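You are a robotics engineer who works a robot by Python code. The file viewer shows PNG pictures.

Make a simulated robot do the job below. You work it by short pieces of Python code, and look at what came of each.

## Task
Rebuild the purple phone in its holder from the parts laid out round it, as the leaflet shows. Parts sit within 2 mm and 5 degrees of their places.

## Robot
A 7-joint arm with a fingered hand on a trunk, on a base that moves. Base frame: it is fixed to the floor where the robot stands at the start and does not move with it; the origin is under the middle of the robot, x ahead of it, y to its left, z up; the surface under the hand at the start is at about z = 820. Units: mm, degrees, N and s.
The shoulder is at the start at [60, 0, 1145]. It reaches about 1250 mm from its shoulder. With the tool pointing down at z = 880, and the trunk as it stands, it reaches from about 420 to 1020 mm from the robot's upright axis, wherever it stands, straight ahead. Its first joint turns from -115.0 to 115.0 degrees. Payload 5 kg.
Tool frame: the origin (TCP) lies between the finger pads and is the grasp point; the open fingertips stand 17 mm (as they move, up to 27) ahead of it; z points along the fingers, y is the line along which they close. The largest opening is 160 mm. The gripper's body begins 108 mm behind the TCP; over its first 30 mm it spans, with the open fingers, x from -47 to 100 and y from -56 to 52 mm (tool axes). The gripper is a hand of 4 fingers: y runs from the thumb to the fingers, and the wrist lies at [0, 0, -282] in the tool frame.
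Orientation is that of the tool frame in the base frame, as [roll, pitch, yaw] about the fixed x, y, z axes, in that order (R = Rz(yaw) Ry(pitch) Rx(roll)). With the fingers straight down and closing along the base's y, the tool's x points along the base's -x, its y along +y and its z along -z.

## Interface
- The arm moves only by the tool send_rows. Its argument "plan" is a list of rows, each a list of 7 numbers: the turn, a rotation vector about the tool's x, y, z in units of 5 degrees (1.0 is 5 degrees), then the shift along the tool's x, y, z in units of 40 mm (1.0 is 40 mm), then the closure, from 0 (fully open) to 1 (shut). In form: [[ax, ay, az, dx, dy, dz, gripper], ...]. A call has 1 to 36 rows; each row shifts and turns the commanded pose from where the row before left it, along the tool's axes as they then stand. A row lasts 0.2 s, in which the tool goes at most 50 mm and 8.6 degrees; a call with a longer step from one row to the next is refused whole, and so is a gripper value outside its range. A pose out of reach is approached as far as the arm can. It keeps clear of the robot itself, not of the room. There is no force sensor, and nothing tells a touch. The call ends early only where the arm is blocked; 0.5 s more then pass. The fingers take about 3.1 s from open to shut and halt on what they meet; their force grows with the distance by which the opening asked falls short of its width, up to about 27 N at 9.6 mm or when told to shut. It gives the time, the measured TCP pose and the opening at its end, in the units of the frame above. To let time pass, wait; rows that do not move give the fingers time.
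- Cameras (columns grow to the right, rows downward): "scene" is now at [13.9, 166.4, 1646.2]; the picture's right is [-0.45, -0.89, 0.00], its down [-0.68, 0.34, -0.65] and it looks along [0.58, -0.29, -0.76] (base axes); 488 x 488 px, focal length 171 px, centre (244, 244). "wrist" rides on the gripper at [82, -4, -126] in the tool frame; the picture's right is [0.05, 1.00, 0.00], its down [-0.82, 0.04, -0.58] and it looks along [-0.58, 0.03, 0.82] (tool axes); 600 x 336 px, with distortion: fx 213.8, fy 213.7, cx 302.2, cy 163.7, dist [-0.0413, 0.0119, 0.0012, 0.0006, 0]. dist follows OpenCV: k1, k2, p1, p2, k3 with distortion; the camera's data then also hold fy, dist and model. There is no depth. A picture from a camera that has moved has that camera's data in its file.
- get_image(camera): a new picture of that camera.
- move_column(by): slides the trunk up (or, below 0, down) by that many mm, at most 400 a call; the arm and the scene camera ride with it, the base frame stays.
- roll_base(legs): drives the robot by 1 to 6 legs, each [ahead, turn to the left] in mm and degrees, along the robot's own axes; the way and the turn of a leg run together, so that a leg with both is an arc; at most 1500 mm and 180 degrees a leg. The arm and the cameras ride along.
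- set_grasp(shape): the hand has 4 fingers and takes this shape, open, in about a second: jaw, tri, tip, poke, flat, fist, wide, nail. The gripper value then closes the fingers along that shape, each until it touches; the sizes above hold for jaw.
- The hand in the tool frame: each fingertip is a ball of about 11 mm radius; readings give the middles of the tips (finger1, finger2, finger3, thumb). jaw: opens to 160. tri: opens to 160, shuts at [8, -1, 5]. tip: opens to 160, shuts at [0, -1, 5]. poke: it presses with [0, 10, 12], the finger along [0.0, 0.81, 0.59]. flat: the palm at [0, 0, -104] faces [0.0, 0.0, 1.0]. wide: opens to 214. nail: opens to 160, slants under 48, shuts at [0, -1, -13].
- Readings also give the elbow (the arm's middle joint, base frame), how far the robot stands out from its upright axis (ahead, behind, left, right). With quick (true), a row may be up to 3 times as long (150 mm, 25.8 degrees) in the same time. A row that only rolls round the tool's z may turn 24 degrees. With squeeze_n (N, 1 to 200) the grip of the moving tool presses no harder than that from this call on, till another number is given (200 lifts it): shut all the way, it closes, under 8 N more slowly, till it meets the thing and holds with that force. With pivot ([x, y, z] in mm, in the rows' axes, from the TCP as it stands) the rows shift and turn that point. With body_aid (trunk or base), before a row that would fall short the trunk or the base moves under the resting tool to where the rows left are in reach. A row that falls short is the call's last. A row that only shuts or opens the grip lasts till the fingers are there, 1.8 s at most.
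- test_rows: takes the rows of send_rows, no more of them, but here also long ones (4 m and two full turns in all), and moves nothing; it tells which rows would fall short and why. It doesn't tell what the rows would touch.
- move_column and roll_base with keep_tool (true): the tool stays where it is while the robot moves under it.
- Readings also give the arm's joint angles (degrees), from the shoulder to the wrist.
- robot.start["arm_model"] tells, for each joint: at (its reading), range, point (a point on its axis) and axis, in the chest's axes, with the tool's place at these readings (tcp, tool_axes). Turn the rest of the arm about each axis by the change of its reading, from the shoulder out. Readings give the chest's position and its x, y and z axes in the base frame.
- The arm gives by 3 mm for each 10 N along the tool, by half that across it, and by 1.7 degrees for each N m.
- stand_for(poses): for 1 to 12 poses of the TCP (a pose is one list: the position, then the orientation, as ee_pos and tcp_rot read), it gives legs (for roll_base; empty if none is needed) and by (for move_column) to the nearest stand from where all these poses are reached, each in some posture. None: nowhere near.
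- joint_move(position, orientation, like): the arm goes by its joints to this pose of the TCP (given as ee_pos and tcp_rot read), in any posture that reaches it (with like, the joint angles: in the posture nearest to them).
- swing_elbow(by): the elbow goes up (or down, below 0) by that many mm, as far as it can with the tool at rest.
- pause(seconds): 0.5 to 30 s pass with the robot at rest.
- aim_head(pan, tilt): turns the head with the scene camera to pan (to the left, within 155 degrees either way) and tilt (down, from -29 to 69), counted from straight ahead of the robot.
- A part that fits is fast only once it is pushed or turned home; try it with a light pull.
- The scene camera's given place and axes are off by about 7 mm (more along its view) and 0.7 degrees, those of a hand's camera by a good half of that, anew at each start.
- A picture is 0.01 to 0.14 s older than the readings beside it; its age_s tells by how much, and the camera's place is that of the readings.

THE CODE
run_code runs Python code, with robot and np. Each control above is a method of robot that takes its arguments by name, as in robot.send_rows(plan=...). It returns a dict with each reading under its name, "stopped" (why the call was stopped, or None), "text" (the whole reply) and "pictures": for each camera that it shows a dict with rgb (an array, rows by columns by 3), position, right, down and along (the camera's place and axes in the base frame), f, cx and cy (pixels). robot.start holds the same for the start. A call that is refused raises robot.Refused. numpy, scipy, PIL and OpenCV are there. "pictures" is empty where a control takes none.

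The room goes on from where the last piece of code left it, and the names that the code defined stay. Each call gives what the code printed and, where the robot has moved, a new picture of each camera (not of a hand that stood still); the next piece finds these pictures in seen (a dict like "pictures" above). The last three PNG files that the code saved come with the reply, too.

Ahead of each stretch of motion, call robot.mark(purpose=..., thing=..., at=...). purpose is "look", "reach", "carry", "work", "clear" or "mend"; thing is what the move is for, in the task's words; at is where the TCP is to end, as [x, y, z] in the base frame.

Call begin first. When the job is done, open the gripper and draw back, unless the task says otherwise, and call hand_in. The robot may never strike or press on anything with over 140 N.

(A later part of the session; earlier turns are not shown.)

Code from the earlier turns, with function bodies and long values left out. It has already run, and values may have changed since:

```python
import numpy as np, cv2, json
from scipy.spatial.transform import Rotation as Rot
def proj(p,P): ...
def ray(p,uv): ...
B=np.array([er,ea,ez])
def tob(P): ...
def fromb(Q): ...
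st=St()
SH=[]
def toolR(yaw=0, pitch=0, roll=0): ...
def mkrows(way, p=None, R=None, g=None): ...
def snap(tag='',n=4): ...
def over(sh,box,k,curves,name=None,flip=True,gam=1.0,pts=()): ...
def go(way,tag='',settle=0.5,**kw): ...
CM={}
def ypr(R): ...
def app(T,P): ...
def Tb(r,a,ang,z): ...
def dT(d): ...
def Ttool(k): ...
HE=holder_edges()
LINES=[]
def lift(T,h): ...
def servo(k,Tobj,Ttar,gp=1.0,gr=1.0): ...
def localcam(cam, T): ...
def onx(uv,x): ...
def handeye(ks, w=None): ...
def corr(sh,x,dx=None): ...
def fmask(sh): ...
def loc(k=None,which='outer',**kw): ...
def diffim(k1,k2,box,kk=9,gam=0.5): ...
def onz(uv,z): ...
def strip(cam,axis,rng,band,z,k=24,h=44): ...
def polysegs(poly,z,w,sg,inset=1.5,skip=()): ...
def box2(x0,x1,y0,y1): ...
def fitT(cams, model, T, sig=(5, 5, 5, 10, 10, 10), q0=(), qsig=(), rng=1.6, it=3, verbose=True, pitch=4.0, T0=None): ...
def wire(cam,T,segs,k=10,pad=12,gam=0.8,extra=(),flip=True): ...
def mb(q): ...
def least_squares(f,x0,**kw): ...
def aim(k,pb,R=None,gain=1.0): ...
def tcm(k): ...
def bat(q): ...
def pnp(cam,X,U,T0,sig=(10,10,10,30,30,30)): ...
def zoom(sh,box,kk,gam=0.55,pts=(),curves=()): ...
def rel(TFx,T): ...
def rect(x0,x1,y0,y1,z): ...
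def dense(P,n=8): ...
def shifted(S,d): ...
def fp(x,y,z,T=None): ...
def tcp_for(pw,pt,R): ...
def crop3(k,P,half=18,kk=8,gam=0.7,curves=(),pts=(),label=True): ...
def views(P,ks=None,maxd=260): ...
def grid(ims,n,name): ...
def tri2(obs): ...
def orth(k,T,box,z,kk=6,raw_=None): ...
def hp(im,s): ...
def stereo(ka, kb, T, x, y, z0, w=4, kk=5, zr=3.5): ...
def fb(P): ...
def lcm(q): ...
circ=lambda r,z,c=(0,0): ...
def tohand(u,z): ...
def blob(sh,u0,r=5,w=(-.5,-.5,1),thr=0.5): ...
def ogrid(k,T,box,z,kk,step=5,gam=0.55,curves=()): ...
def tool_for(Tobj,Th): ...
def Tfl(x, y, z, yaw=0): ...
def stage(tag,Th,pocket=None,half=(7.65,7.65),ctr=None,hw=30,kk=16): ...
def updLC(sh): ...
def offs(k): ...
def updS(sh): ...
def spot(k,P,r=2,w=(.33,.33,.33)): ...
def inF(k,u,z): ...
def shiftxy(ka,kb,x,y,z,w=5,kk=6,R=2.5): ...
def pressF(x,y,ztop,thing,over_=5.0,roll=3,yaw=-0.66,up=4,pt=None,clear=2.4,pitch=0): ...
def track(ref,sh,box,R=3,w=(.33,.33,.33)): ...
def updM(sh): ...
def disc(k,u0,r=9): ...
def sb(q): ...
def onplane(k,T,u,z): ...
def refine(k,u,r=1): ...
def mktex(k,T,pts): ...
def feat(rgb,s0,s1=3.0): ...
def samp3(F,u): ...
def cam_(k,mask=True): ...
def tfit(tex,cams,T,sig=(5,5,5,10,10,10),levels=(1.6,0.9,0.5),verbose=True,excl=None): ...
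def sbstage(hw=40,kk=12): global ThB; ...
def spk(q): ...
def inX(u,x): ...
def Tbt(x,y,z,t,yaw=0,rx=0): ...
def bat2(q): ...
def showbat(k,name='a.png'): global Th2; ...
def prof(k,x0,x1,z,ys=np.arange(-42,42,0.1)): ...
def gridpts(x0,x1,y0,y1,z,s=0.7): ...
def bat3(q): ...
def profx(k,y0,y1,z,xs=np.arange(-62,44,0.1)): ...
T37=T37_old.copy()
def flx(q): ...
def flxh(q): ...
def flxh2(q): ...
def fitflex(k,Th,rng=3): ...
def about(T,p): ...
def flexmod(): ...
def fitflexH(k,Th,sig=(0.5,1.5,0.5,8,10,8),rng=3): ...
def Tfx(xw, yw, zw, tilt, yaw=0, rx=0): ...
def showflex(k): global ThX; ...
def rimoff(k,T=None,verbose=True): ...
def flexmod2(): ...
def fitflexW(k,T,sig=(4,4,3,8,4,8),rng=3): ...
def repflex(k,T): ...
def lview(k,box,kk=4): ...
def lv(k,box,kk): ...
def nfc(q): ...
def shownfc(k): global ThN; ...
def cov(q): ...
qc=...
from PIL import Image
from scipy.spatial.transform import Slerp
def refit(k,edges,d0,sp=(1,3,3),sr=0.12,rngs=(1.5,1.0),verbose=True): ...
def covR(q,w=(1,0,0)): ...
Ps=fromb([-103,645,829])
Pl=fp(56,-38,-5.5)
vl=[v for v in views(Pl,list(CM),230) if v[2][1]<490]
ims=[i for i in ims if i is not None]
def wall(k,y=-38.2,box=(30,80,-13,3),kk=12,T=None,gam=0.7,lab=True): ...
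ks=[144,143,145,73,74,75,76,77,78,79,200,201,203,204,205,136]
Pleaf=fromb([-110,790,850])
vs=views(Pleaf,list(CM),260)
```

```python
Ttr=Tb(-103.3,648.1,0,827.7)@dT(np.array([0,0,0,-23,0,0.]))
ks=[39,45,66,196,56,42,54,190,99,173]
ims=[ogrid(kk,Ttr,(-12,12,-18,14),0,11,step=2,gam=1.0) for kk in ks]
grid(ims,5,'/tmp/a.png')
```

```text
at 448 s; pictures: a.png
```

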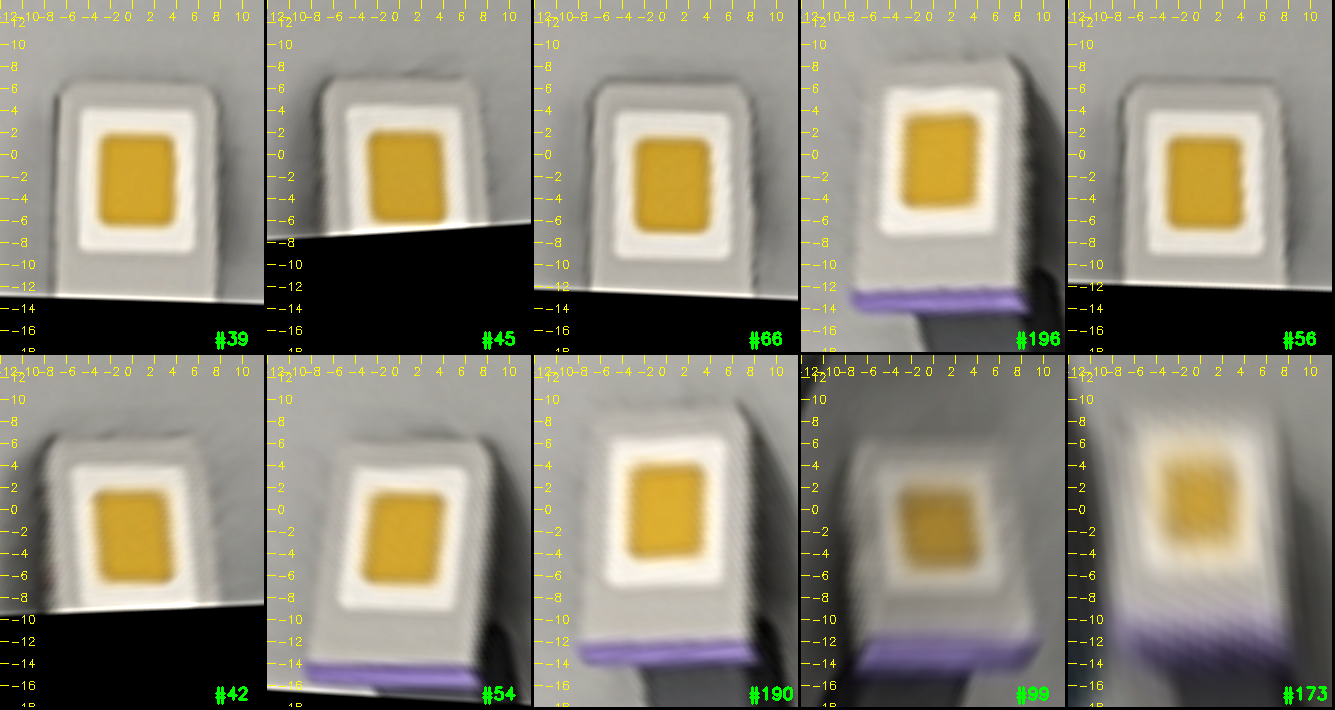

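```python
print([(i,SH[i]['tag'],SH[i].get('op'),) for i in range(36,145) if i in CM])
print(SH[200].keys())
ims=[over(SH[kk],(240,110,360,190),6,[],flip=False,gam=0.55) for kk in (47,50,57,174,186,190)]
grid(ims,2,'/tmp/a.png')
```

```text
[(36, 'press2', None), (37, 'pockets', None), (38, 'mb_hover', None), (39, 'mb_low', None), (40, 'mb_grip', None), (41, 'mb_lift', None), (42, 'bat_over', None), (43, 'bat_drag', None), (44, 'bat_hook0', None), (45, 'bat_hook1', None), (46, 'bat_push', None), (47, 'mb2_hover', None), (48, 'mb2_low', None), (49, 'mb2_grip', None), (50, 'mb2_lift', None), (51, 'mb2_after', None), (52, 'mb_drag0', None), (53, 'mb_drag1', None), (54, 'mb_drag2', None), (55, 'mb3_hover', None), (56, 'mb3_low', None), (57, 'mb3_grip', None), (58, 'mb3_lift', None), (59, 'mb4_open', None), (60, 'mb4_low', None), (61, 'mb4_g0', None), (62, 'mb4_g', None), (63, 'mb4_g', None), (64, 'mb4_rel', None), (65, 'mb5_hover', None), (66, 'mb5_low', None), (67, 'pre', None), (69, 'g', None), (71, 'lift mb', None), (72, 'lift mb2', None), (73, 'mb hover', None), (74, 'mb low', None), (75, 'mb low2', None), (76, 'mb release', None), (77, 'nail out', None), (78, 'push mb', None), (79, 'drag mb', None), (80, 'press mb', None), (81, 'after mb', None), (82, 'hover LC', None), (83, 'LC nudged', None), (84, 'LC straddle', None), (86, 'g', None), (87, 'lift LC', None), (88, 'LC hover', None), (89, 'LC low', None), (90, 'LC low2', None), (91, 'LC low3', None), (93, 'rel', None), (94, 'press LC', None), (95, 'after LC', None), (96, 'SC hover', None), (97, 'SC straddle', None), (99, 'g', None), (101, 'SC hover2', None), (102, 'SC low', None), (104, 'rel', None), (105, 'press small camera', None), (106, 'after SC', None), (107, 'MO hover', None), (108, 'MO straddle', None), (109, 'MO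 centre', None), (111, 'g', None), (113, 'MO hover2', None), (114, 'MO low', None), (115, 'MO low2', None), (117, 'rel', None), (118, 'MO finger', None), (119, 'MO press', None), (120, 'after MO', None), (121, 'SB hover', None), (122, 'SB straddle', None), (124, 'g', None), (125, 'lift SB', None), (126, 'SB reopen', None), (127, 'SB straddle2', None), (128, 'SB straddle3', None), (130, 'g', None), (131, 'lift SB2', None), (132, 'SB reopen2', None), (133, 'SB free', None), (134, 'SB up', None), (135, 'SB hover2', None), (136, 'SB low', None), (137, 'SB strip', None), (138, 'SB strip2', None), (139, 'SB back', None), (140, 'SB back2', None), (141, 'SB strip3', None), (142, 'SB free', None), (143, 'SB thumb', None), (144, 'SB press', None)]
dict_keys(['position', 'right', 'down', 'along', 'f', 'cx', 'cy', 'fy', 'dist', 'model', 'age_s', 'rgb', 'dd', 'tp', 'tR', 'tag', 'tips', 'opening', 'shape', 'cp', 'cR', 'mask', 'gray', 'dx', 'cov'])
at 448 s; pictures: a.png
```

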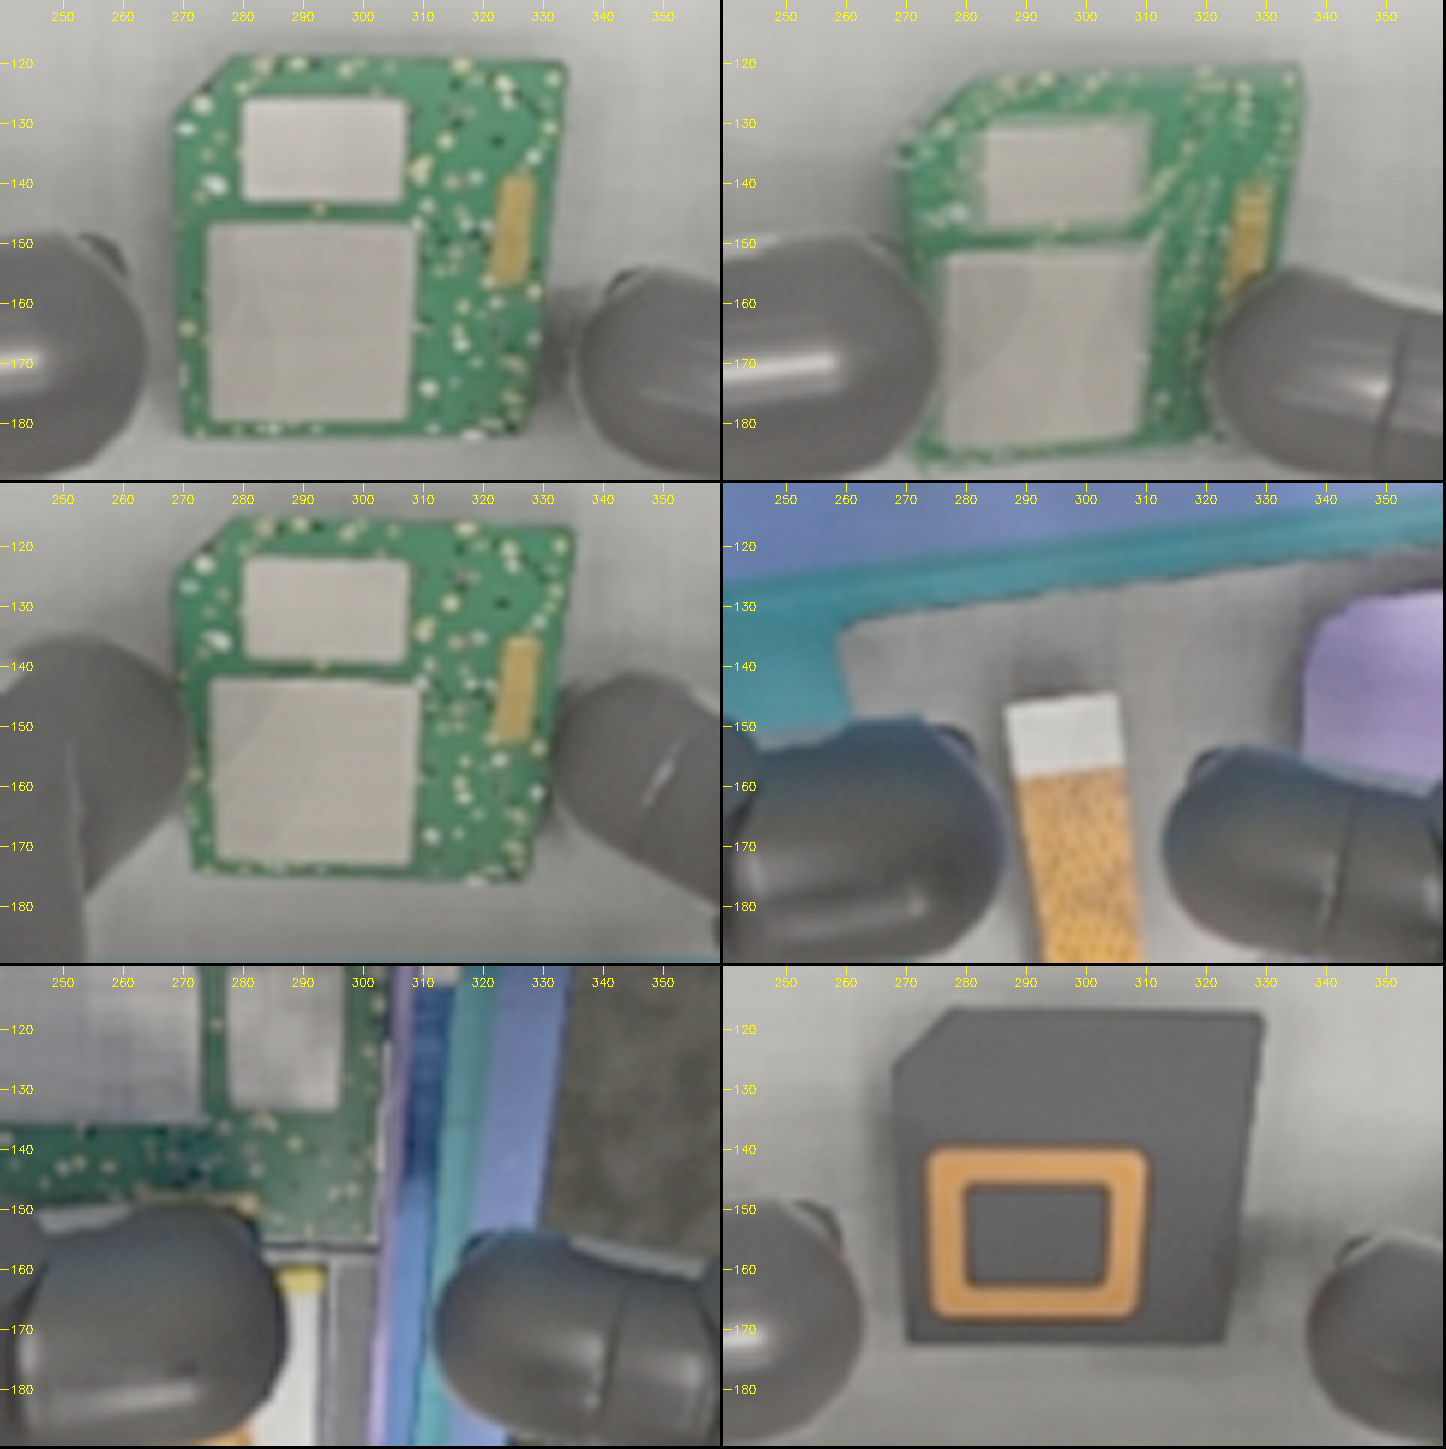

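```python
p1=st.p+[0,0,32]
robot.mark(purpose='clear',thing='purple back cover',at=[float(v) for v in p1])
sh=go([(st.p+[0,0,12],None,None,4),(p1,None,None,10)],'after cover',settle=0)
r=robot.set_grasp(shape='nail'); st.last=r; st.g=0.0; st.shape='nail'
sh=snap('nail open'); k=len(SH)-1; print(k); SH[k]['mask']=fmask(SH[k])
refit(k,LINES+[HE[8],HE[10],HE[12],HE[14],HE[2],HE[6]],SH[220]['dx'],rngs=(2.5,1.5,1.0),verbose=True)
Tc=fitT([CM[k]|{'mask':SH[k]['mask']}],lambda q:covR(qc),Tfl(0.4,-0.2,0.5),sig=(5,5,3,2,2,10),rng=2,it=3,pitch=3,verbose=2); print(rel(T37,Tc))
Image.fromarray(SH[k]['rgb'][0:260,180:420]).resize((960,1040),Image.LANCZOS).save('/tmp/w.png')
crop=crop3(k,Ps,28,10); 
if crop is not None: Image.fromarray(crop).save('/tmp/a.png')
```

```text
t 449.2 stopped None | bench [-104.3  541.2  896.3] err(b) [ 1.7 -1.  -0.2] rot err [-0.16  0.19  0.03] open 29.9 j [2.7, 26.5, -16.9, 128.9, 16.8, 25.9, -5.6]
shot 222 after cover
223
refit [ 0.35  0.28  0.65  0.1   0.1  -0.03] +- [0.15 0.22 0.1  0.06 0.03 0.03]
   [-160.  483.  821.] 49 -0.08
   [-160.  492.  821.] 49 0.08
   [-106.  606.  822.] 38 -0.06
   [-70. 769. 822.] 14 0.04
   [-197.  575.  851.] 3 -0.0
   [-187.  588.  851.] 5 -0.0
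   [-188.  502.  851.] 5 -0.15
   [-32. 586. 851.] 5 0.35
   [-33. 500. 851.] 5 -0.26
TCP(vision) [-108.05  543.85  897.15] [-91.04  -0.01   0.61] | cmd [-106.02  542.19  896.54] [-90.97   0.29   0.44] | diff [-2.03  1.66  0.62] | read-vis [ 3.7  -2.64 -1.05]
fitT n 102 med 0.1 sd [0.06 0.09 0.11 0.58 0.12 0.04] q [] [(0, 0, -0.0), (0, 1, 0.0), (0, 2, 0.0), (0, 3, 0.0)]
in frame: [0.07 0.03 0.01] ang [-0.28 -0.54 -1.18]
at 450 s; pictures: scene, wrist, w.png, a.png
```

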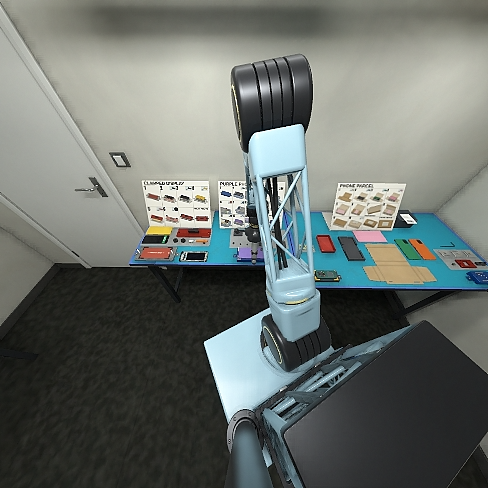

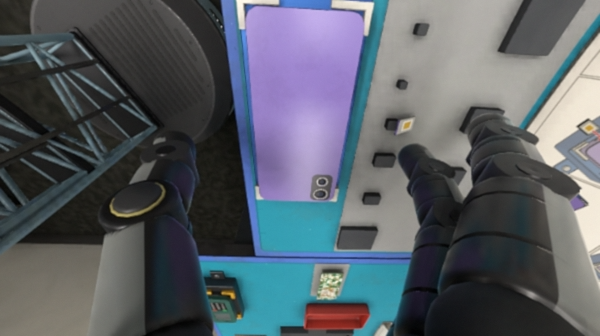

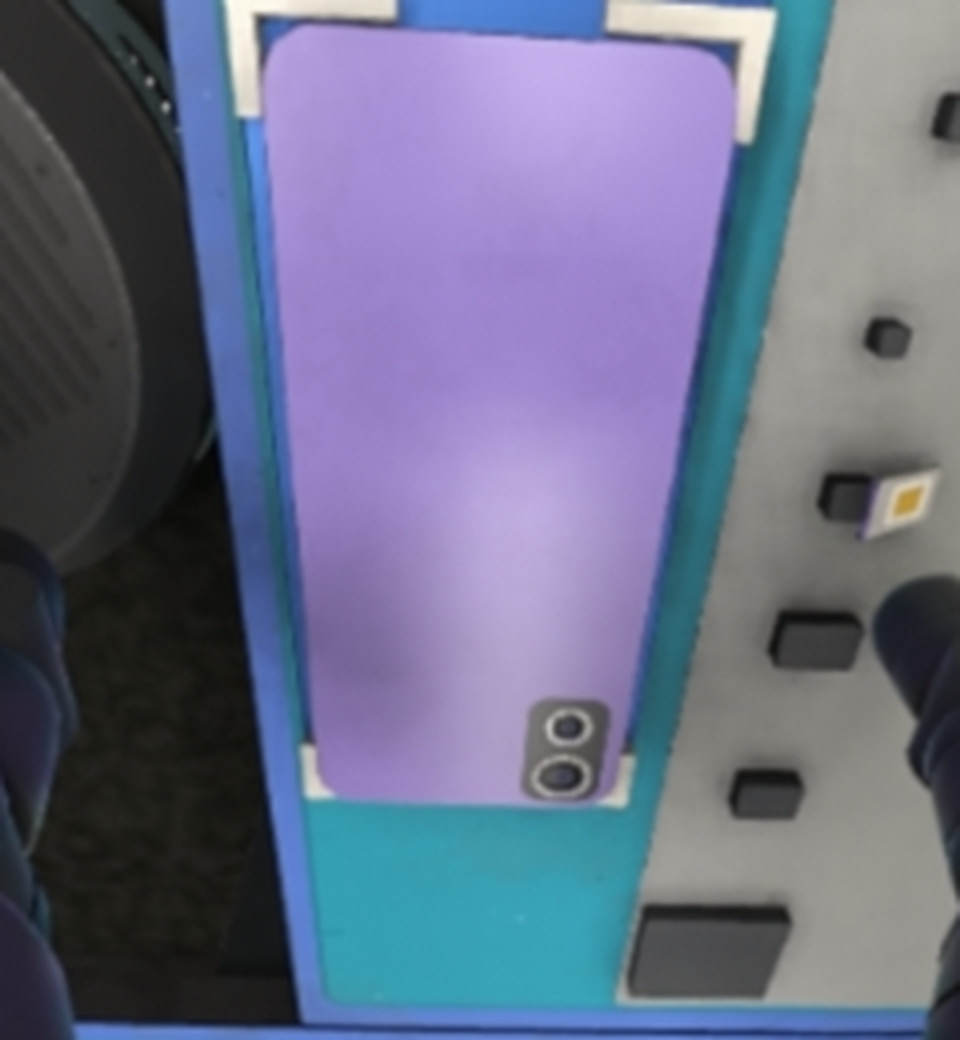

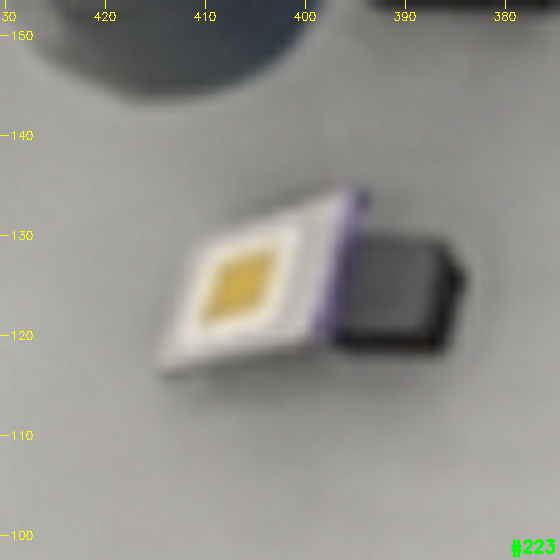

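```python
def trayM(q):
    cx_,cy_,kx,ky=q[:4]; S_=lambda a,b,n,sg,w:(np.array(a,float),np.array(b,float),np.array(n,float),sg,w)
    o=[]
    for (hx,hy,sg,w,m) in ((cx_,cy_,1,(0,0,1),1.0),(kx,ky,-1,(.33,.33,.33),0.8)):
        o+=[S_([hx,-hy+m,0],[hx,hy-m,0],[1,0,0],sg,w),S_([-hx,-hy+m,0],[-hx,hy-m,0],[-1,0,0],sg,w),S_([-hx+m,hy,0],[hx-m,hy,0],[0,1,0],sg,w),S_([-hx+m,-hy,0],[hx-m,-hy,0],[0,-1,0],sg,w)]
    return o
def cmk(k): return CM[k]|{'mask':SH[k].get('mask')}
def showB(T):
    e=Rot.from_matrix(B@T[:3,:3]).as_euler('ZYX',degrees=True); return 'bench %s yaw,pitchY,rollX %s'%(tob(T[:3,3]).round(2),e.round(2))
T0=Ttr@dT(np.array([0.4,-2.5,0,0,0,0.]))
Te,qt=fitT([cmk(kk) for kk in (39,45,66,56,42,54,44,40)],trayM,T0,sig=(3,3,3,8,5,5),q0=(3.4,4.2,5.1,6.5),qsig=(1,1,1,1),rng=1.0,it=4,pitch=1.5)
print(showB(Te),qt)
T1=Ttr@dT(np.array([0.4,-0.4,0,0,0,0.]))
for ks in ([190,191,196,197,198,199,194],[190,191,196,197,198,199,194,173,207,223],[223],[223,207]):
    T_=fitT([cmk(kk) for kk in ks],lambda q:trayM(qt),T1,sig=(3,3,3,8,5,5),rng=1.0,it=4,pitch=1.5); print(ks,showB(T_))
    if len(ks)==7: Tl=T_
def trayC(T):
    return [(app(T,np.array([[-a,-b,0],[a,-b,0],[a,b,0],[-a,b,0.]])),(0,255,0)) for a,b in (qt[:2],qt[2:])]
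ims=[ogrid(kk,Te,(-11,11,-16,12),0,12,step=2,gam=1.0) for kk in (39,66,54,42)]+[ogrid(kk,Tl,(-11,11,-16,12),0,12,step=2,gam=1.0) for kk in (190,196,207,223)]
grid(ims,4,'/tmp/a.png')
```

```text
fitT n 293 med 0.18 sd [0.02 0.03 0.05 0.86 0.51 0.26] q [3.44 4.54 5.24 6.98] 
bench [-102.79  645.84  828.85] yaw,pitchY,rollX [ -0.78  -0.19 -30.5 ] [3.44245118 4.53703759 5.23784797 6.98328777]
fitT n 280 med 0.15 sd [0.32 0.27 0.46 0.51 0.47 0.42] q [] 
[190, 191, 196, 197, 198, 199, 194] bench [-106.14  648.2   822.71] yaw,pitchY,rollX [ -1.6    3.01 -24.81]
fitT n 388 med 0.26 sd [0.05 0.05 0.07 0.29 0.31 0.36] q [] 
[190, 191, 196, 197, 198, 199, 194, 173, 207, 223] bench [-102.83  647.48  828.07] yaw,pitchY,rollX [  1.38   0.6  -27.54]
fitT n 40 med 0.27 sd [1.01 2.06 1.59 0.98 1.67 1.53] q [] 
[223] bench [-105.27  646.61  830.67] yaw,pitchY,rollX [  3.5   -6.83 -27.25]
fitT n 80 med 0.21 sd [0.07 0.22 0.13 0.62 1.28 1.24] q [] 
[223, 207] bench [-103.4   649.13  826.36] yaw,pitchY,rollX [  1.12  -2.28 -24.08]
at 450 s; pictures: a.png
```

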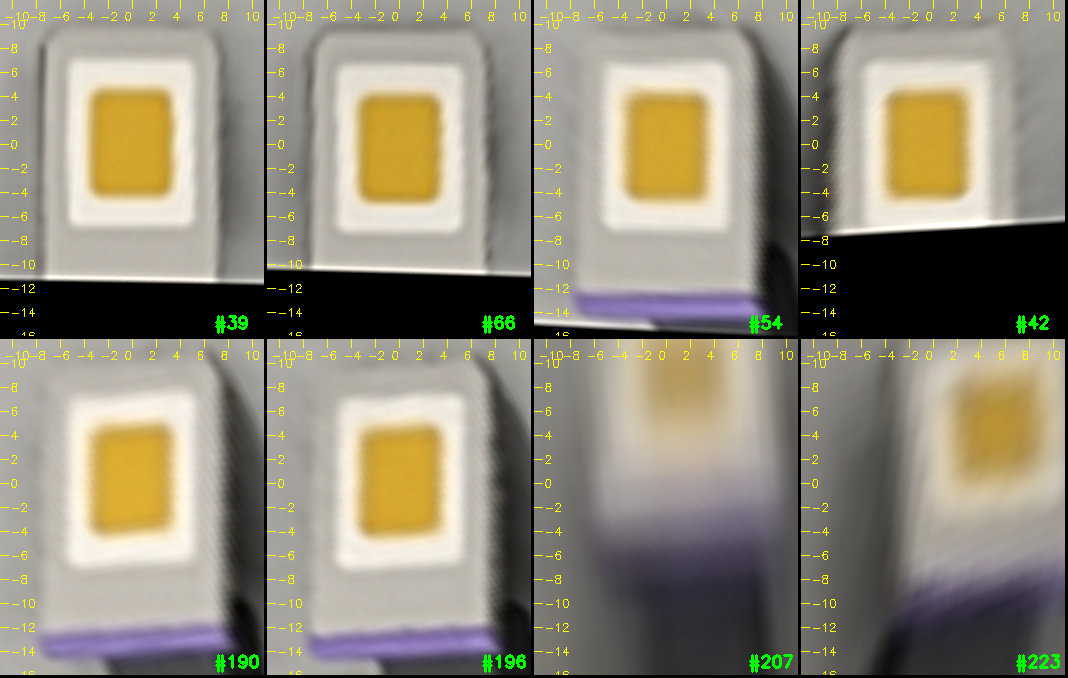

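```python
Ttr=Tb(-102.9,648.0,0,827.8)@dT(np.array([0,0,0,-26.5,0,0.]))
Rg=toolR(0,6,0.5); PN=np.array([0,0.65,-2.2])
pg=tcp_for(app(Ttr,np.array([[0,-7.5,-0.5]]))[0],PN,Rg); print(tob(pg))
print(B@offs(190),B@offs(199),B@offs(208),B@offs(66))
off=B.T@np.array([1.5,-1.0,-0.8])
ph=pg+off+[0,0,12]
sl=Slerp([0,1],Rot.from_matrix([st.R,Rg])); p0=st.p.copy(); way=[]; N=18
gH=1-(17-0.5)/160
for i in range(1,N+1):
    u=i/N; v=min(1,u/0.85); hv=v*v*(3-2*v)
    w_=np.clip((u-0.4)/0.6,0,1); hz=w_*w_*(3-2*w_)
    p=p0+(ph-p0)*hv; p[2]=p0[2]+(ph[2]-p0[2])*hz
    way.append((p,sl(min(1,u/0.8)).as_matrix(),gH*min(1,u/0.8),50,8.5))
rows,_,_,_=mkrows(way); print(len(rows)); print(np.round([tob(w[0]) for w in way]).tolist())
print(robot.test_rows(plan=rows)['text'])
# insertion pose reach
for pit in (33,40):
    Ri=toolR(-0.7,pit,0); pi_=tcp_for(fp(53.8,-38.2-17.3-4,-5.5),PN,Ri)
    rows2,_,_,_=mkrows([(ph,Rg,None,500,90),(pi_+[0,0,30],Ri,None,500,90),(pi_,Ri,None,500,90),(pi_+fromb([0,18,0]),Ri,None,500,90)])
    print(pit,tob(pi_),robot.test_rows(plan=rows2)['text'])
```

```text
[-102.26922313  641.29544016  828.50551038]
[ 1.40544464 -1.15301166 -2.28356121] [ 0.45298994  0.56926177 -0.45869948] [-0.00088053 -0.90316666 -0.33843426] [0.88687641 1.29846699 0.96774699]
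18
[[-106.0, 543.0, 897.0], [-106.0, 547.0, 897.0], [-105.0, 552.0, 897.0], [-105.0, 559.0, 897.0], [-105.0, 567.0, 897.0], [-104.0, 576.0, 897.0], [-104.0, 585.0, 897.0], [-103.0, 595.0, 896.0], [-103.0, 604.0, 892.0], [-102.0, 613.0, 887.0], [-102.0, 621.0, 880.0], [-101.0, 629.0, 873.0], [-101.0, 634.0, 865.0], [-101.0, 638.0, 857.0], [-101.0, 640.0, 850.0], [-101.0, 640.0, 845.0], [-101.0, 640.0, 841.0], [-101.0, 640.0, 840.0]]
every row is in reach
fingertips at the last pose, as now bent (base frame): [[641.0, -81.0, 846.0], [656.0, -122.0, 834.0], [697.0, -103.0, 856.0], [578.0, -276.0, 834.0]]
33 [-56.28187408 485.52283427 848.60641145] would fall short: row 3, 4, 5 (row 3: joint 4 at its end (1 is at the shoulder); short by 48.0 mm and 8.0 degrees; the last pose is in reach with the trunk moved by 150.0 mm; with body_aid the robot looks for a place from which the rows are in reach)
fingertips at the last pose, as now bent (base frame): [[502.0, -60.0, 839.0], [518.0, -102.0, 843.0], [547.0, -78.0, 875.0], [437.0, -256.0, 844.0]]
40 [-56.2792361  485.73874502 848.76618893] would fall short: row 3, 4, 5 (row 3: joint 4 at its end (1 is at the shoulder); short by 59.0 mm and 13.0 degrees; the last pose is in reach with the trunk moved by 200.0 mm; with body_aid the robot looks for a place from which the rows are in reach)
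fingertips at the last pose, as now bent (base frame): [[504.0, -61.0, 836.0], [519.0, -103.0, 843.0], [544.0, -77.0, 877.0], [438.0, -256.0, 844.0]]
at 450 s; pictures: scene, wrist
```

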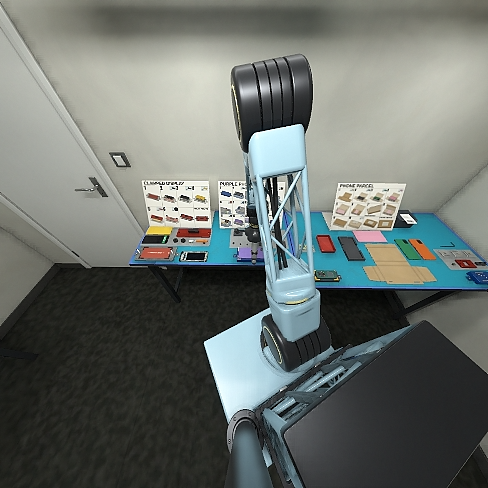

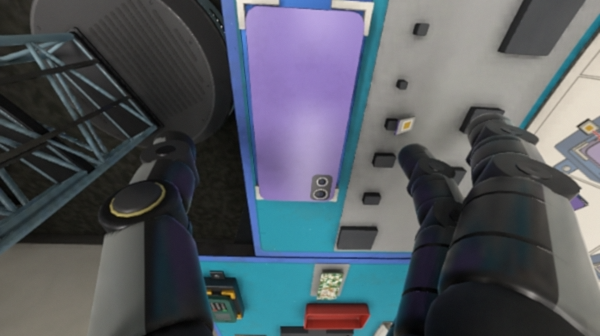

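```python
print([ (j['range']) for j in robot.start['arm_model']['joints']] if 'joints' in robot.start['arm_model'] else robot.start['arm_model'])
robot.mark(purpose='reach',thing='SIM tray',at=[float(v) for v in pg])
r=robot.move_column(by=300,keep_tool=True); st.last=r; print(r['text'])
```

```text
{'at': [4.22, 13.65, 18.03, 105.79, -4.82, 61.28, -74.35], 'range': [[-112.0, 112.0], [-18.0, 155.0], [-147.0, 147.0], [2.0, 147.0], [-164.0, 164.0], [-115.0, 115.0], [-172.0, 172.0]], 'point': [[59.9, -0.1, -99.9], [59.9, -0.1, 0.1], [95.2, -2.7, 145.6], [218.2, 1.6, 475.5], [363.6, 38.6, 442.4], [628.3, 112.6, 291.9], [628.3, 112.6, 221.9]], 'axis': [[0.0001, 0.0001, -1.0], [0.0735, 0.9973, 0.0001], [0.2353, -0.0174, 0.9718], [-0.23, 0.9704, 0.0731], [0.8446, 0.2364, -0.4804], [-0.2698, 0.9629, -0.0006], [0.0003, -0.0005, -1.0]], 'slides': [False, False, False, False, False, False, False], 'tcp': [628.4, 112.5, 10.2], 'tool_axes': [[-1.0, -0.0001, -0.0003], [-0.0001, 1.0, -0.0005], [0.0003, -0.0005, -1.0]]}
t: 454.9
ee_pos: [531.8, -148.7, 895.6]
tcp_rot: [179.4, 0.1, 62.5]
opening: 160.0
shape: nail
fingertips: [[29.9, 122.8, -14.0], [0.0, 90.1, 7.0], [-29.8, 122.2, -12.2], [-0.2, -92.9, 4.4]]
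joint angles: [18.2, 61.8, 0.8, 119.6, 25.1, -2.2, -15.3]
elbow: [499.0, -144.2, 1640.0]
trunk travel left (down, up): [-800.0, 190.0]
robot x, y, heading: [2.3, -0.7, 0.1]
stands out: [674.0, 310.0, 350.0, 350.0]
chest position: [-1.2, -0.4, 1443.0]
chest axes: [[1.0, 0.0, -0.0002], [0.0, 1.0, 0.0], [0.0002, 0.0, 1.0]]
head pan, tilt: [-26.6, 49.7]
at 455 s; pictures: scene, wrist
```

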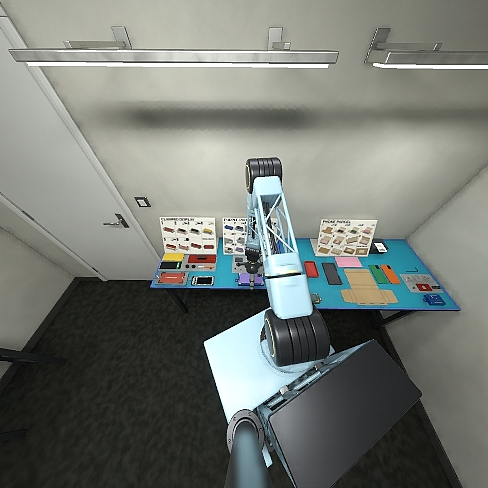

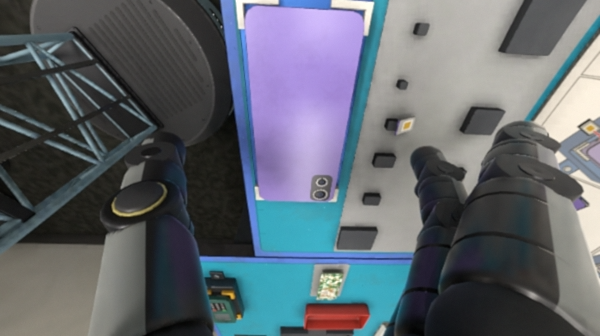

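```python
print(tob(np.array(st.last['ee_pos'])),tob(st.p))
rows,_,_,_=mkrows(way); print(robot.test_rows(plan=rows)['text'])
sh=go(way,'hover SIM',settle=0.5)
k=len(SH)-1; loc(k,'outer'); print(st.last['fingertips'])
Image.fromarray(SH[k]['rgb']).resize((1200,672),Image.LANCZOS).save('/tmp/w.png')
over(SH[k],(255,115,345,195),11,[(proj(CM[k],c),col) for c,col in trayC(Ttr)],'/tmp/a.png',gam=0.8)
```

```text
[-104.21125744  542.27570831  895.6       ] [-106.02171362  542.18573286  896.53761595]
every row is in reach
fingertips at the last pose, as now bent (base frame): [[644.0, -74.0, 852.0], [658.0, -118.0, 834.0], [698.0, -102.0, 857.0], [576.0, -281.0, 835.0]]
t 459.5 stopped None | bench [-97.7 642.1 840.1] err(b) [3.1 1.8 0.4] rot err [-0.18  0.1   0.2 ] open 17.1 j [19.0, 69.6, -0.7, 105.9, -22.8, -1.6, -59.7]
shot 224 hover SIM
loc 224 [-0.24 -1.3  -0.8   0.1  -0.03  0.07] +- [0.2  0.1  0.08 0.03 0.06 0.02] n 8 leaf 3 med 0.37 edges 91 0.07
TCP(vision) [-99.37 643.07 840.31] [-0.33  5.86  0.79] | cmd [-100.77  640.3   839.71] [0.  6.  0.5] | diff [1.4  2.77 0.6 ] | read-vis [ 1.71 -0.98 -0.21]
[[29.5, 123.9, -13.4], [0.2, 19.2, -12.5], [-29.9, 121.9, -12.0], [-0.2, -21.8, -14.2]]
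at 459 s; pictures: scene, wrist, w.png, a.png
```

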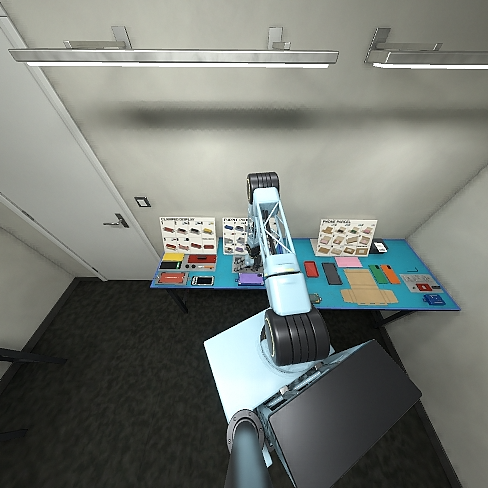

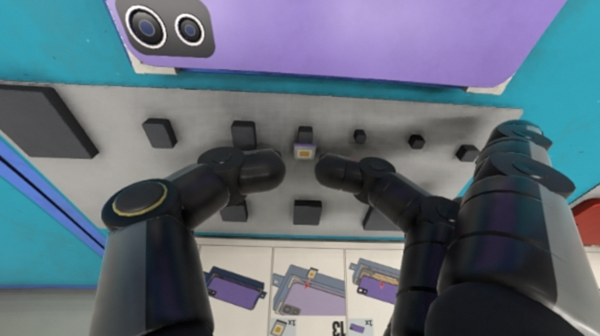

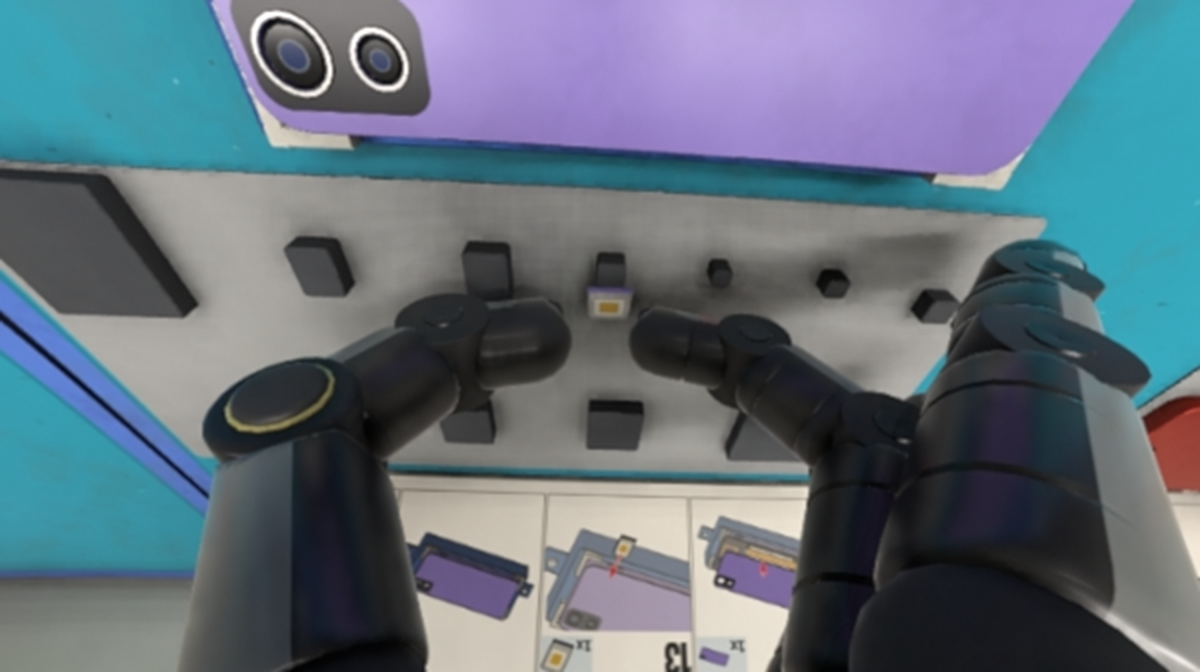

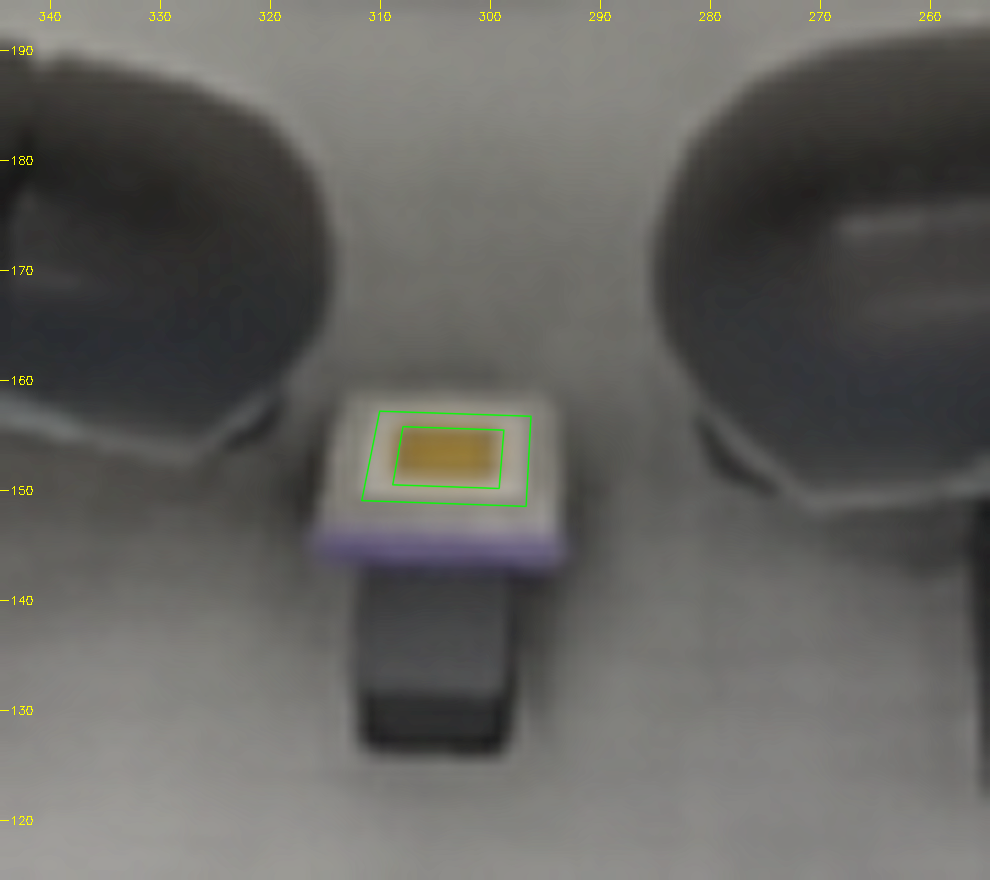

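```python
k=224
for ks in ([224,223],[224,223,207],[224,223,207,196,199]):
    T_=fitT([cmk(kk) for kk in ks],lambda q:trayM(qt),Ttr,sig=(2,2,1,2,1.0,3),rng=1.0,it=4,pitch=1.5); print(ks,showB(T_), tob(app(T_,np.array([[0,9.8,-1.0],[0,-12.5,-1],[0,-7.5,-.5]]))).round(2).tolist() if False else [tob(p).round(2).tolist() for p in app(T_,np.array([[0,9.8,-1.0],[0,-12.5,-1],[0,-7.5,-.5]]))])
    if len(ks)==3: Ttr2=T_
def trayO(T,W=14.6,y0=-12.5,y1=9.8,Wb=15.8,tb=1.2,hb=0.5,h=2.0):
    o=[np.array([[-W/2,y0,0],[W/2,y0,0],[W/2,y1,0],[-W/2,y1,0]]),np.array([[-Wb/2,y0,hb],[Wb/2,y0,hb],[Wb/2,y0-tb,hb],[-Wb/2,y0-tb,hb]]),np.array([[-Wb/2,y0-tb,hb],[Wb/2,y0-tb,hb],[Wb/2,y0-tb,hb-h],[-Wb/2,y0-tb,hb-h]])]
    return [(app(T,c),(255,0,0)) for c in o]
ims=[crop3(kk,app(Ttr2,np.array([[0,-2,0.]]))[0],18,14,gam=0.8,curves=trayC(Ttr2)+trayO(Ttr2)) for kk in (224,223)]+[crop3(kk,app(Te,np.array([[0,-2,0.]]))[0],28,9,gam=0.8,curves=trayC(Te)+trayO(Te)) for kk in (54,66)]
grid(ims,2,'/tmp/a.png')
```

```text
fitT n 80 med 0.27 sd [0.04 0.26 0.13 0.48 0.76 0.71] q [] 
[224, 223] bench [-103.27  648.9   827.13] yaw,pitchY,rollX [  2.15  -0.75 -26.59] [[-103.52, 657.22, 821.85], [-102.9, 637.28, 831.83], [-103.05, 641.98, 830.04]]
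fitT n 120 med 0.24 sd [0.04 0.24 0.12 0.42 0.73 0.67] q [] 
[224, 223, 207] bench [-103.26  648.87  827.19] yaw,pitchY,rollX [  1.89  -0.28 -26.09] [[-103.51, 657.23, 821.98], [-102.9, 637.21, 831.79], [-103.04, 641.92, 830.04]]
fitT n 198 med 0.3 sd [0.04 0.06 0.06 0.37 0.46 0.47] q [] 
[224, 223, 207, 196, 199] bench [-103.04  647.58  827.76] yaw,pitchY,rollX [  1.05   0.54 -27.49] [[-103.24, 655.81, 822.35], [-102.78, 636.03, 832.65], [-102.88, 640.7, 830.78]]
at 459 s; pictures: a.png
```

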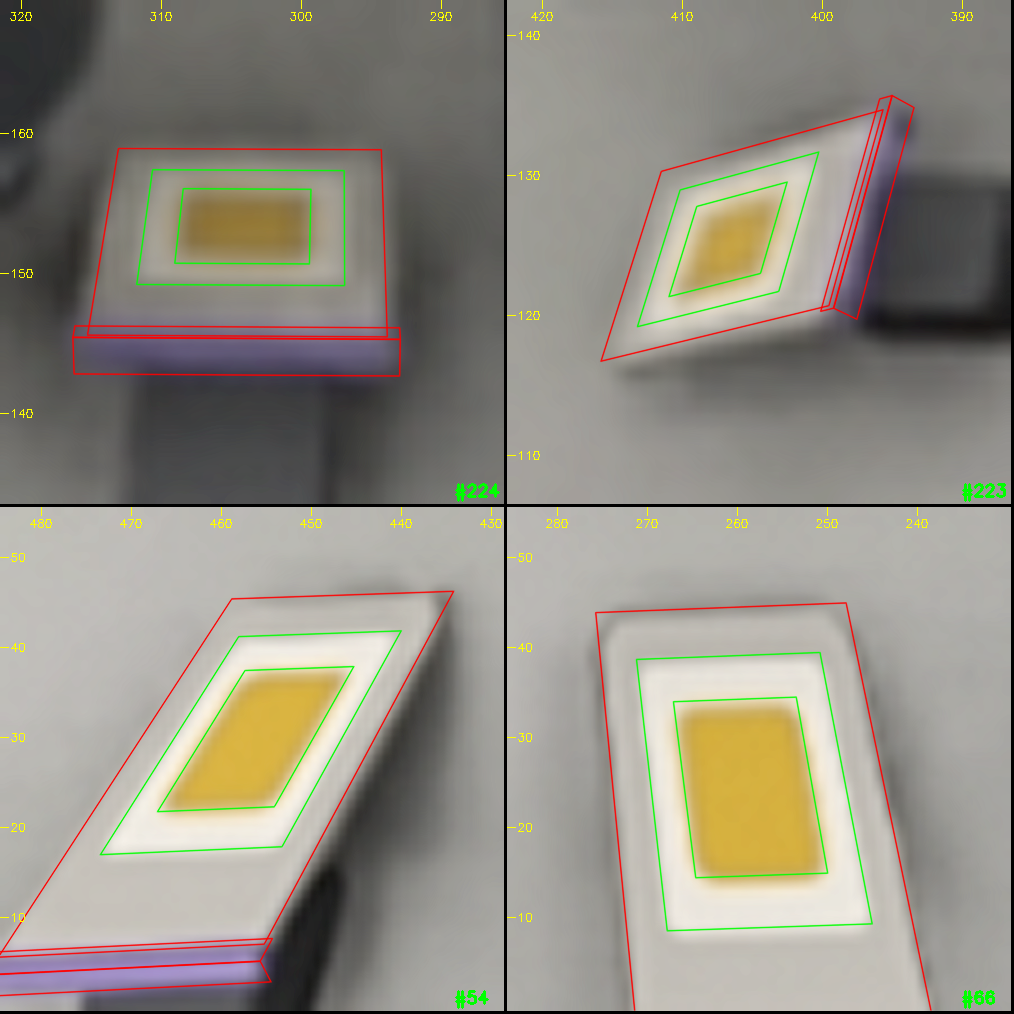

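```python
k=224; c=tcm(k)
for uv in ([319.5,158.5],[281,156.3],[324,153.5],[274.5,149.8]):
    v=ray(c,np.array([uv]))[0]; t_=(-2.3-c['position'][2])/v[2]; print(uv,(c['position']+t_*v).round(2))
Ttr=Tb(-103.2,648.5,1.5,827.4)@dT(np.array([0,0,0,-26.3,0,0.]))
Rg=toolR(1.3,6,0.3); PN=np.array([0,0.4,-2.3])
pg=tcp_for(app(Ttr,np.array([[0,-7.5,-0.5]]))[0],PN,Rg); print(tob(pg))
pc,Rc=aim(k,tob(pg),Rg); print(tob(pc),ypr(Rc))
```

```text
[319.5, 158.5] [ 2.34 13.41 -2.3 ]
[281, 156.3] [  2.7  -11.86  -2.3 ]
[324, 153.5] [ 6.38 15.92 -2.3 ]
[274.5, 149.8] [  7.45 -16.01  -2.3 ]
[-102.63580362  641.80656687  827.9853388 ]
[-104.0379156   639.03307319  827.38404664] [1.63465864 6.13428526 0.01254282]
at 459 s; pictures: none, as the robot has not moved
```

```python
PN=np.array([0,0.6,-2.3])
pg=tcp_for(app(Ttr,np.array([[0,-7.5,-0.9]]))[0],PN,Rg); print(tob(pg))
pc,Rc=aim(k,tob(pg),Rg)
mid=pc+[0,0,6]
sh=go([(mid,Rc,None,3.5),(pc,None,None,2)],'down at SIM',settle=0.5)
k=len(SH)-1; loc(k,'outer'); print(st.last['fingertips'])
T_=fitT([cmk(k),cmk(223)],lambda q:trayM(qt),Ttr,sig=(2,0.7,0.5,1,1.0,3),rng=1.0,it=4,pitch=1.5); print(showB(T_))
def nails(k,T):
    tp=np.array(SH[k]['tips'],float); P=np.array([tp[1]+[0,-6.4,10.2],tp[3]+[0,10.4,11.9]])
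    return app(np.linalg.inv(T)@Ttool(k),P).round(2)
print('nail tips in tray frame',nails(k,T_).tolist(),nails(k,Ttr).tolist())
over(SH[k],(265,125,335,190),14,[(proj(CM[k],c),col) for c,col in trayC(Ttr)+trayO(Ttr,W=14.2,y1=9.4,Wb=15.4)],'/tmp/a.png',gam=0.7)
```

```text
[-102.43122102  641.63404596  827.62570277]
t 461.7 stopped None | bench [-102.9  639.6  827.1] err(b) [0.9 0.7 0.1] rot err [-0.26  0.03  0.23] open 17.1 j [17.5, 71.0, -1.6, 105.2, -22.9, -2.6, -59.8]
shot 225 down at SIM
loc 225 [ 0.47  0.33  1.66  0.07 -0.03  0.17] +- [0.21 0.09 0.09 0.03 0.06 0.02] n 7 leaf 3 med 0.55 edges 86 0.07
TCP(vision) [-104.03  641.42  827.31] [1.15 6.17 0.34] | cmd [-103.83  638.86  827.02] [1.63 6.13 0.01] | diff [-0.19  2.56  0.29] | read-vis [ 1.13 -1.83 -0.21]
[[30.2, 123.4, -13.2], [0.2, 19.2, -12.5], [-30.0, 124.2, -15.5], [-0.2, -20.4, -13.7]]
fitT n 72 med 0.26 sd [0.04 0.23 0.12 0.43 0.76 0.78] q [] 
bench [-103.09  648.8   827.23] yaw,pitchY,rollX [  3.9   -0.29 -26.07]
nail tips in tray frame [[-14.22, -7.51, -0.9], [8.57, -7.77, -1.81]] [[-13.8, -7.66, -1.28], [9.0, -7.11, -1.66]]
at 462 s; pictures: scene, wrist, a.png
```

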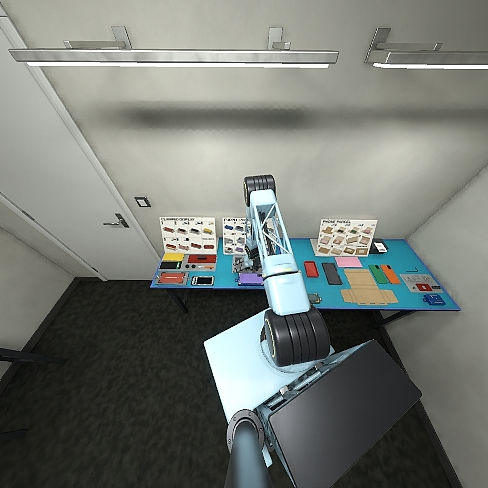

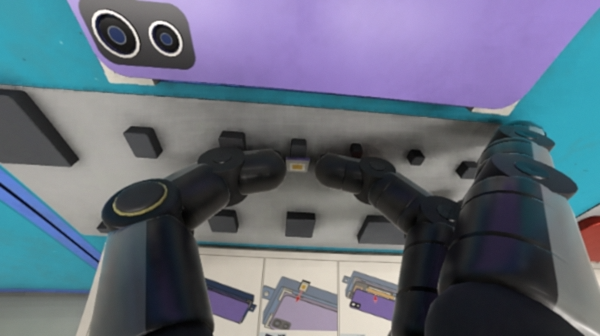

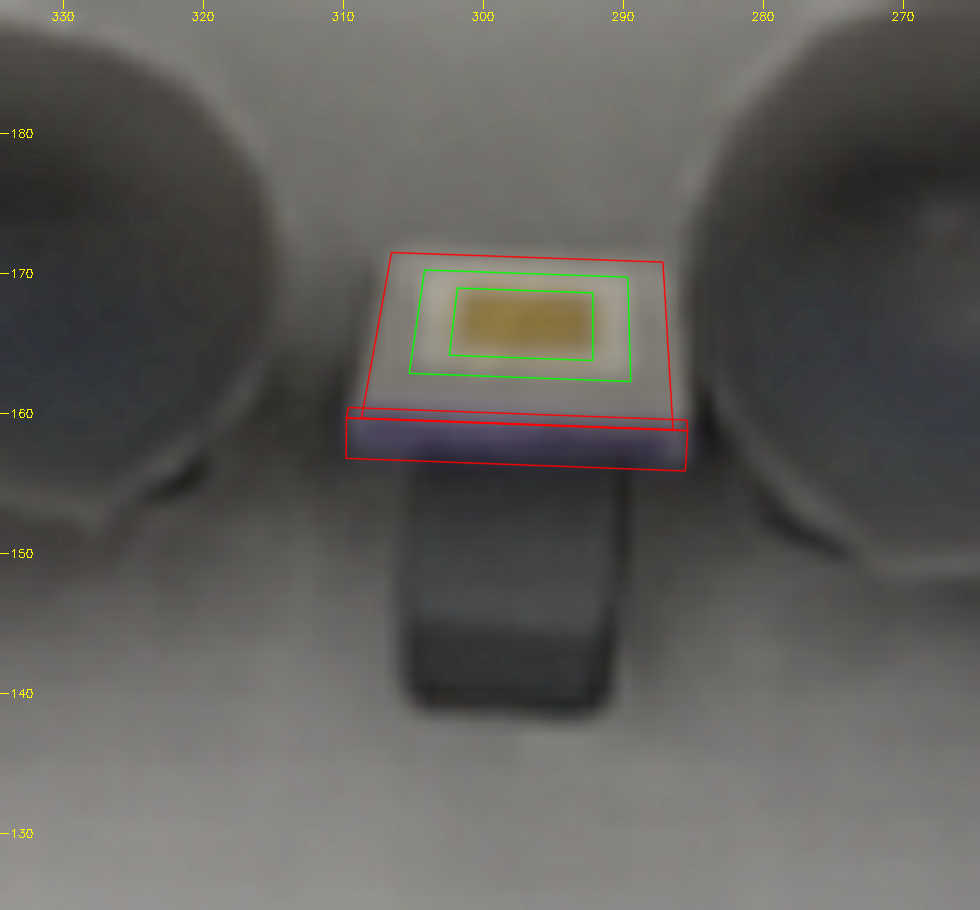

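```python
pc=st.p+fromb([1.6,0.1,0.3])
sh=go([(pc,None,1-(12.5-0.5)/160,0.8)],'centre at SIM',settle=0.5)
k=len(SH)-1; loc(k,'outer'); print(st.last['fingertips'])
T_=fitT([cmk(k),cmk(223)],lambda q:trayM(qt),Ttr,sig=(2,0.7,0.5,1,1.0,3),rng=1.0,it=4,pitch=1.5); print(showB(T_))
print('nail tips in tray frame',nails(k,T_).tolist(),nails(k,Ttr).tolist())
over(SH[k],(265,125,335,190),14,[(proj(CM[k],c),col) for c,col in trayC(Ttr)+trayO(Ttr,W=14.2,y1=9.4,Wb=15.4)],'/tmp/a.png',gam=0.7)
```

```text
t 463.3 stopped None | bench [-100.4  639.9  828.6] err(b) [1.8 1.  1.3] rot err [-0.26  0.03  0.23] open 11.4 j [17.8, 70.9, -1.6, 105.3, -23.1, -2.6, -59.9]
shot 226 centre at SIM
loc 226 [-0.98  0.39 -1.1   0.05  0.02  0.07] +- [0.22 0.1  0.1  0.03 0.07 0.02] n 7 leaf 3 med 0.4 edges 84 0.08
TCP(vision) [-101.89  641.47  828.14] [1.15 6.12 0.34] | cmd [-102.23  638.96  827.32] [1.63 6.13 0.01] | diff [0.34 2.51 0.81] | read-vis [ 1.5  -1.53  0.46]
[[29.9, 122.4, -13.0], [0.1, 16.5, -11.1], [-30.1, 125.0, -14.7], [0.0, -19.2, -14.7]]
fitT n 61 med 0.25 sd [0.07 0.26 0.13 0.43 0.78 1.29] q [] 
bench [-103.13  648.69  827.46] yaw,pitchY,rollX [  4.86  -0.46 -26.39]
nail tips in tray frame [[-9.46, -6.88, -1.53], [9.42, -8.79, -0.64]] [[-8.97, -7.2, -1.68], [9.94, -8.18, -0.17]]
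at 463 s; pictures: scene, wrist, a.png
```

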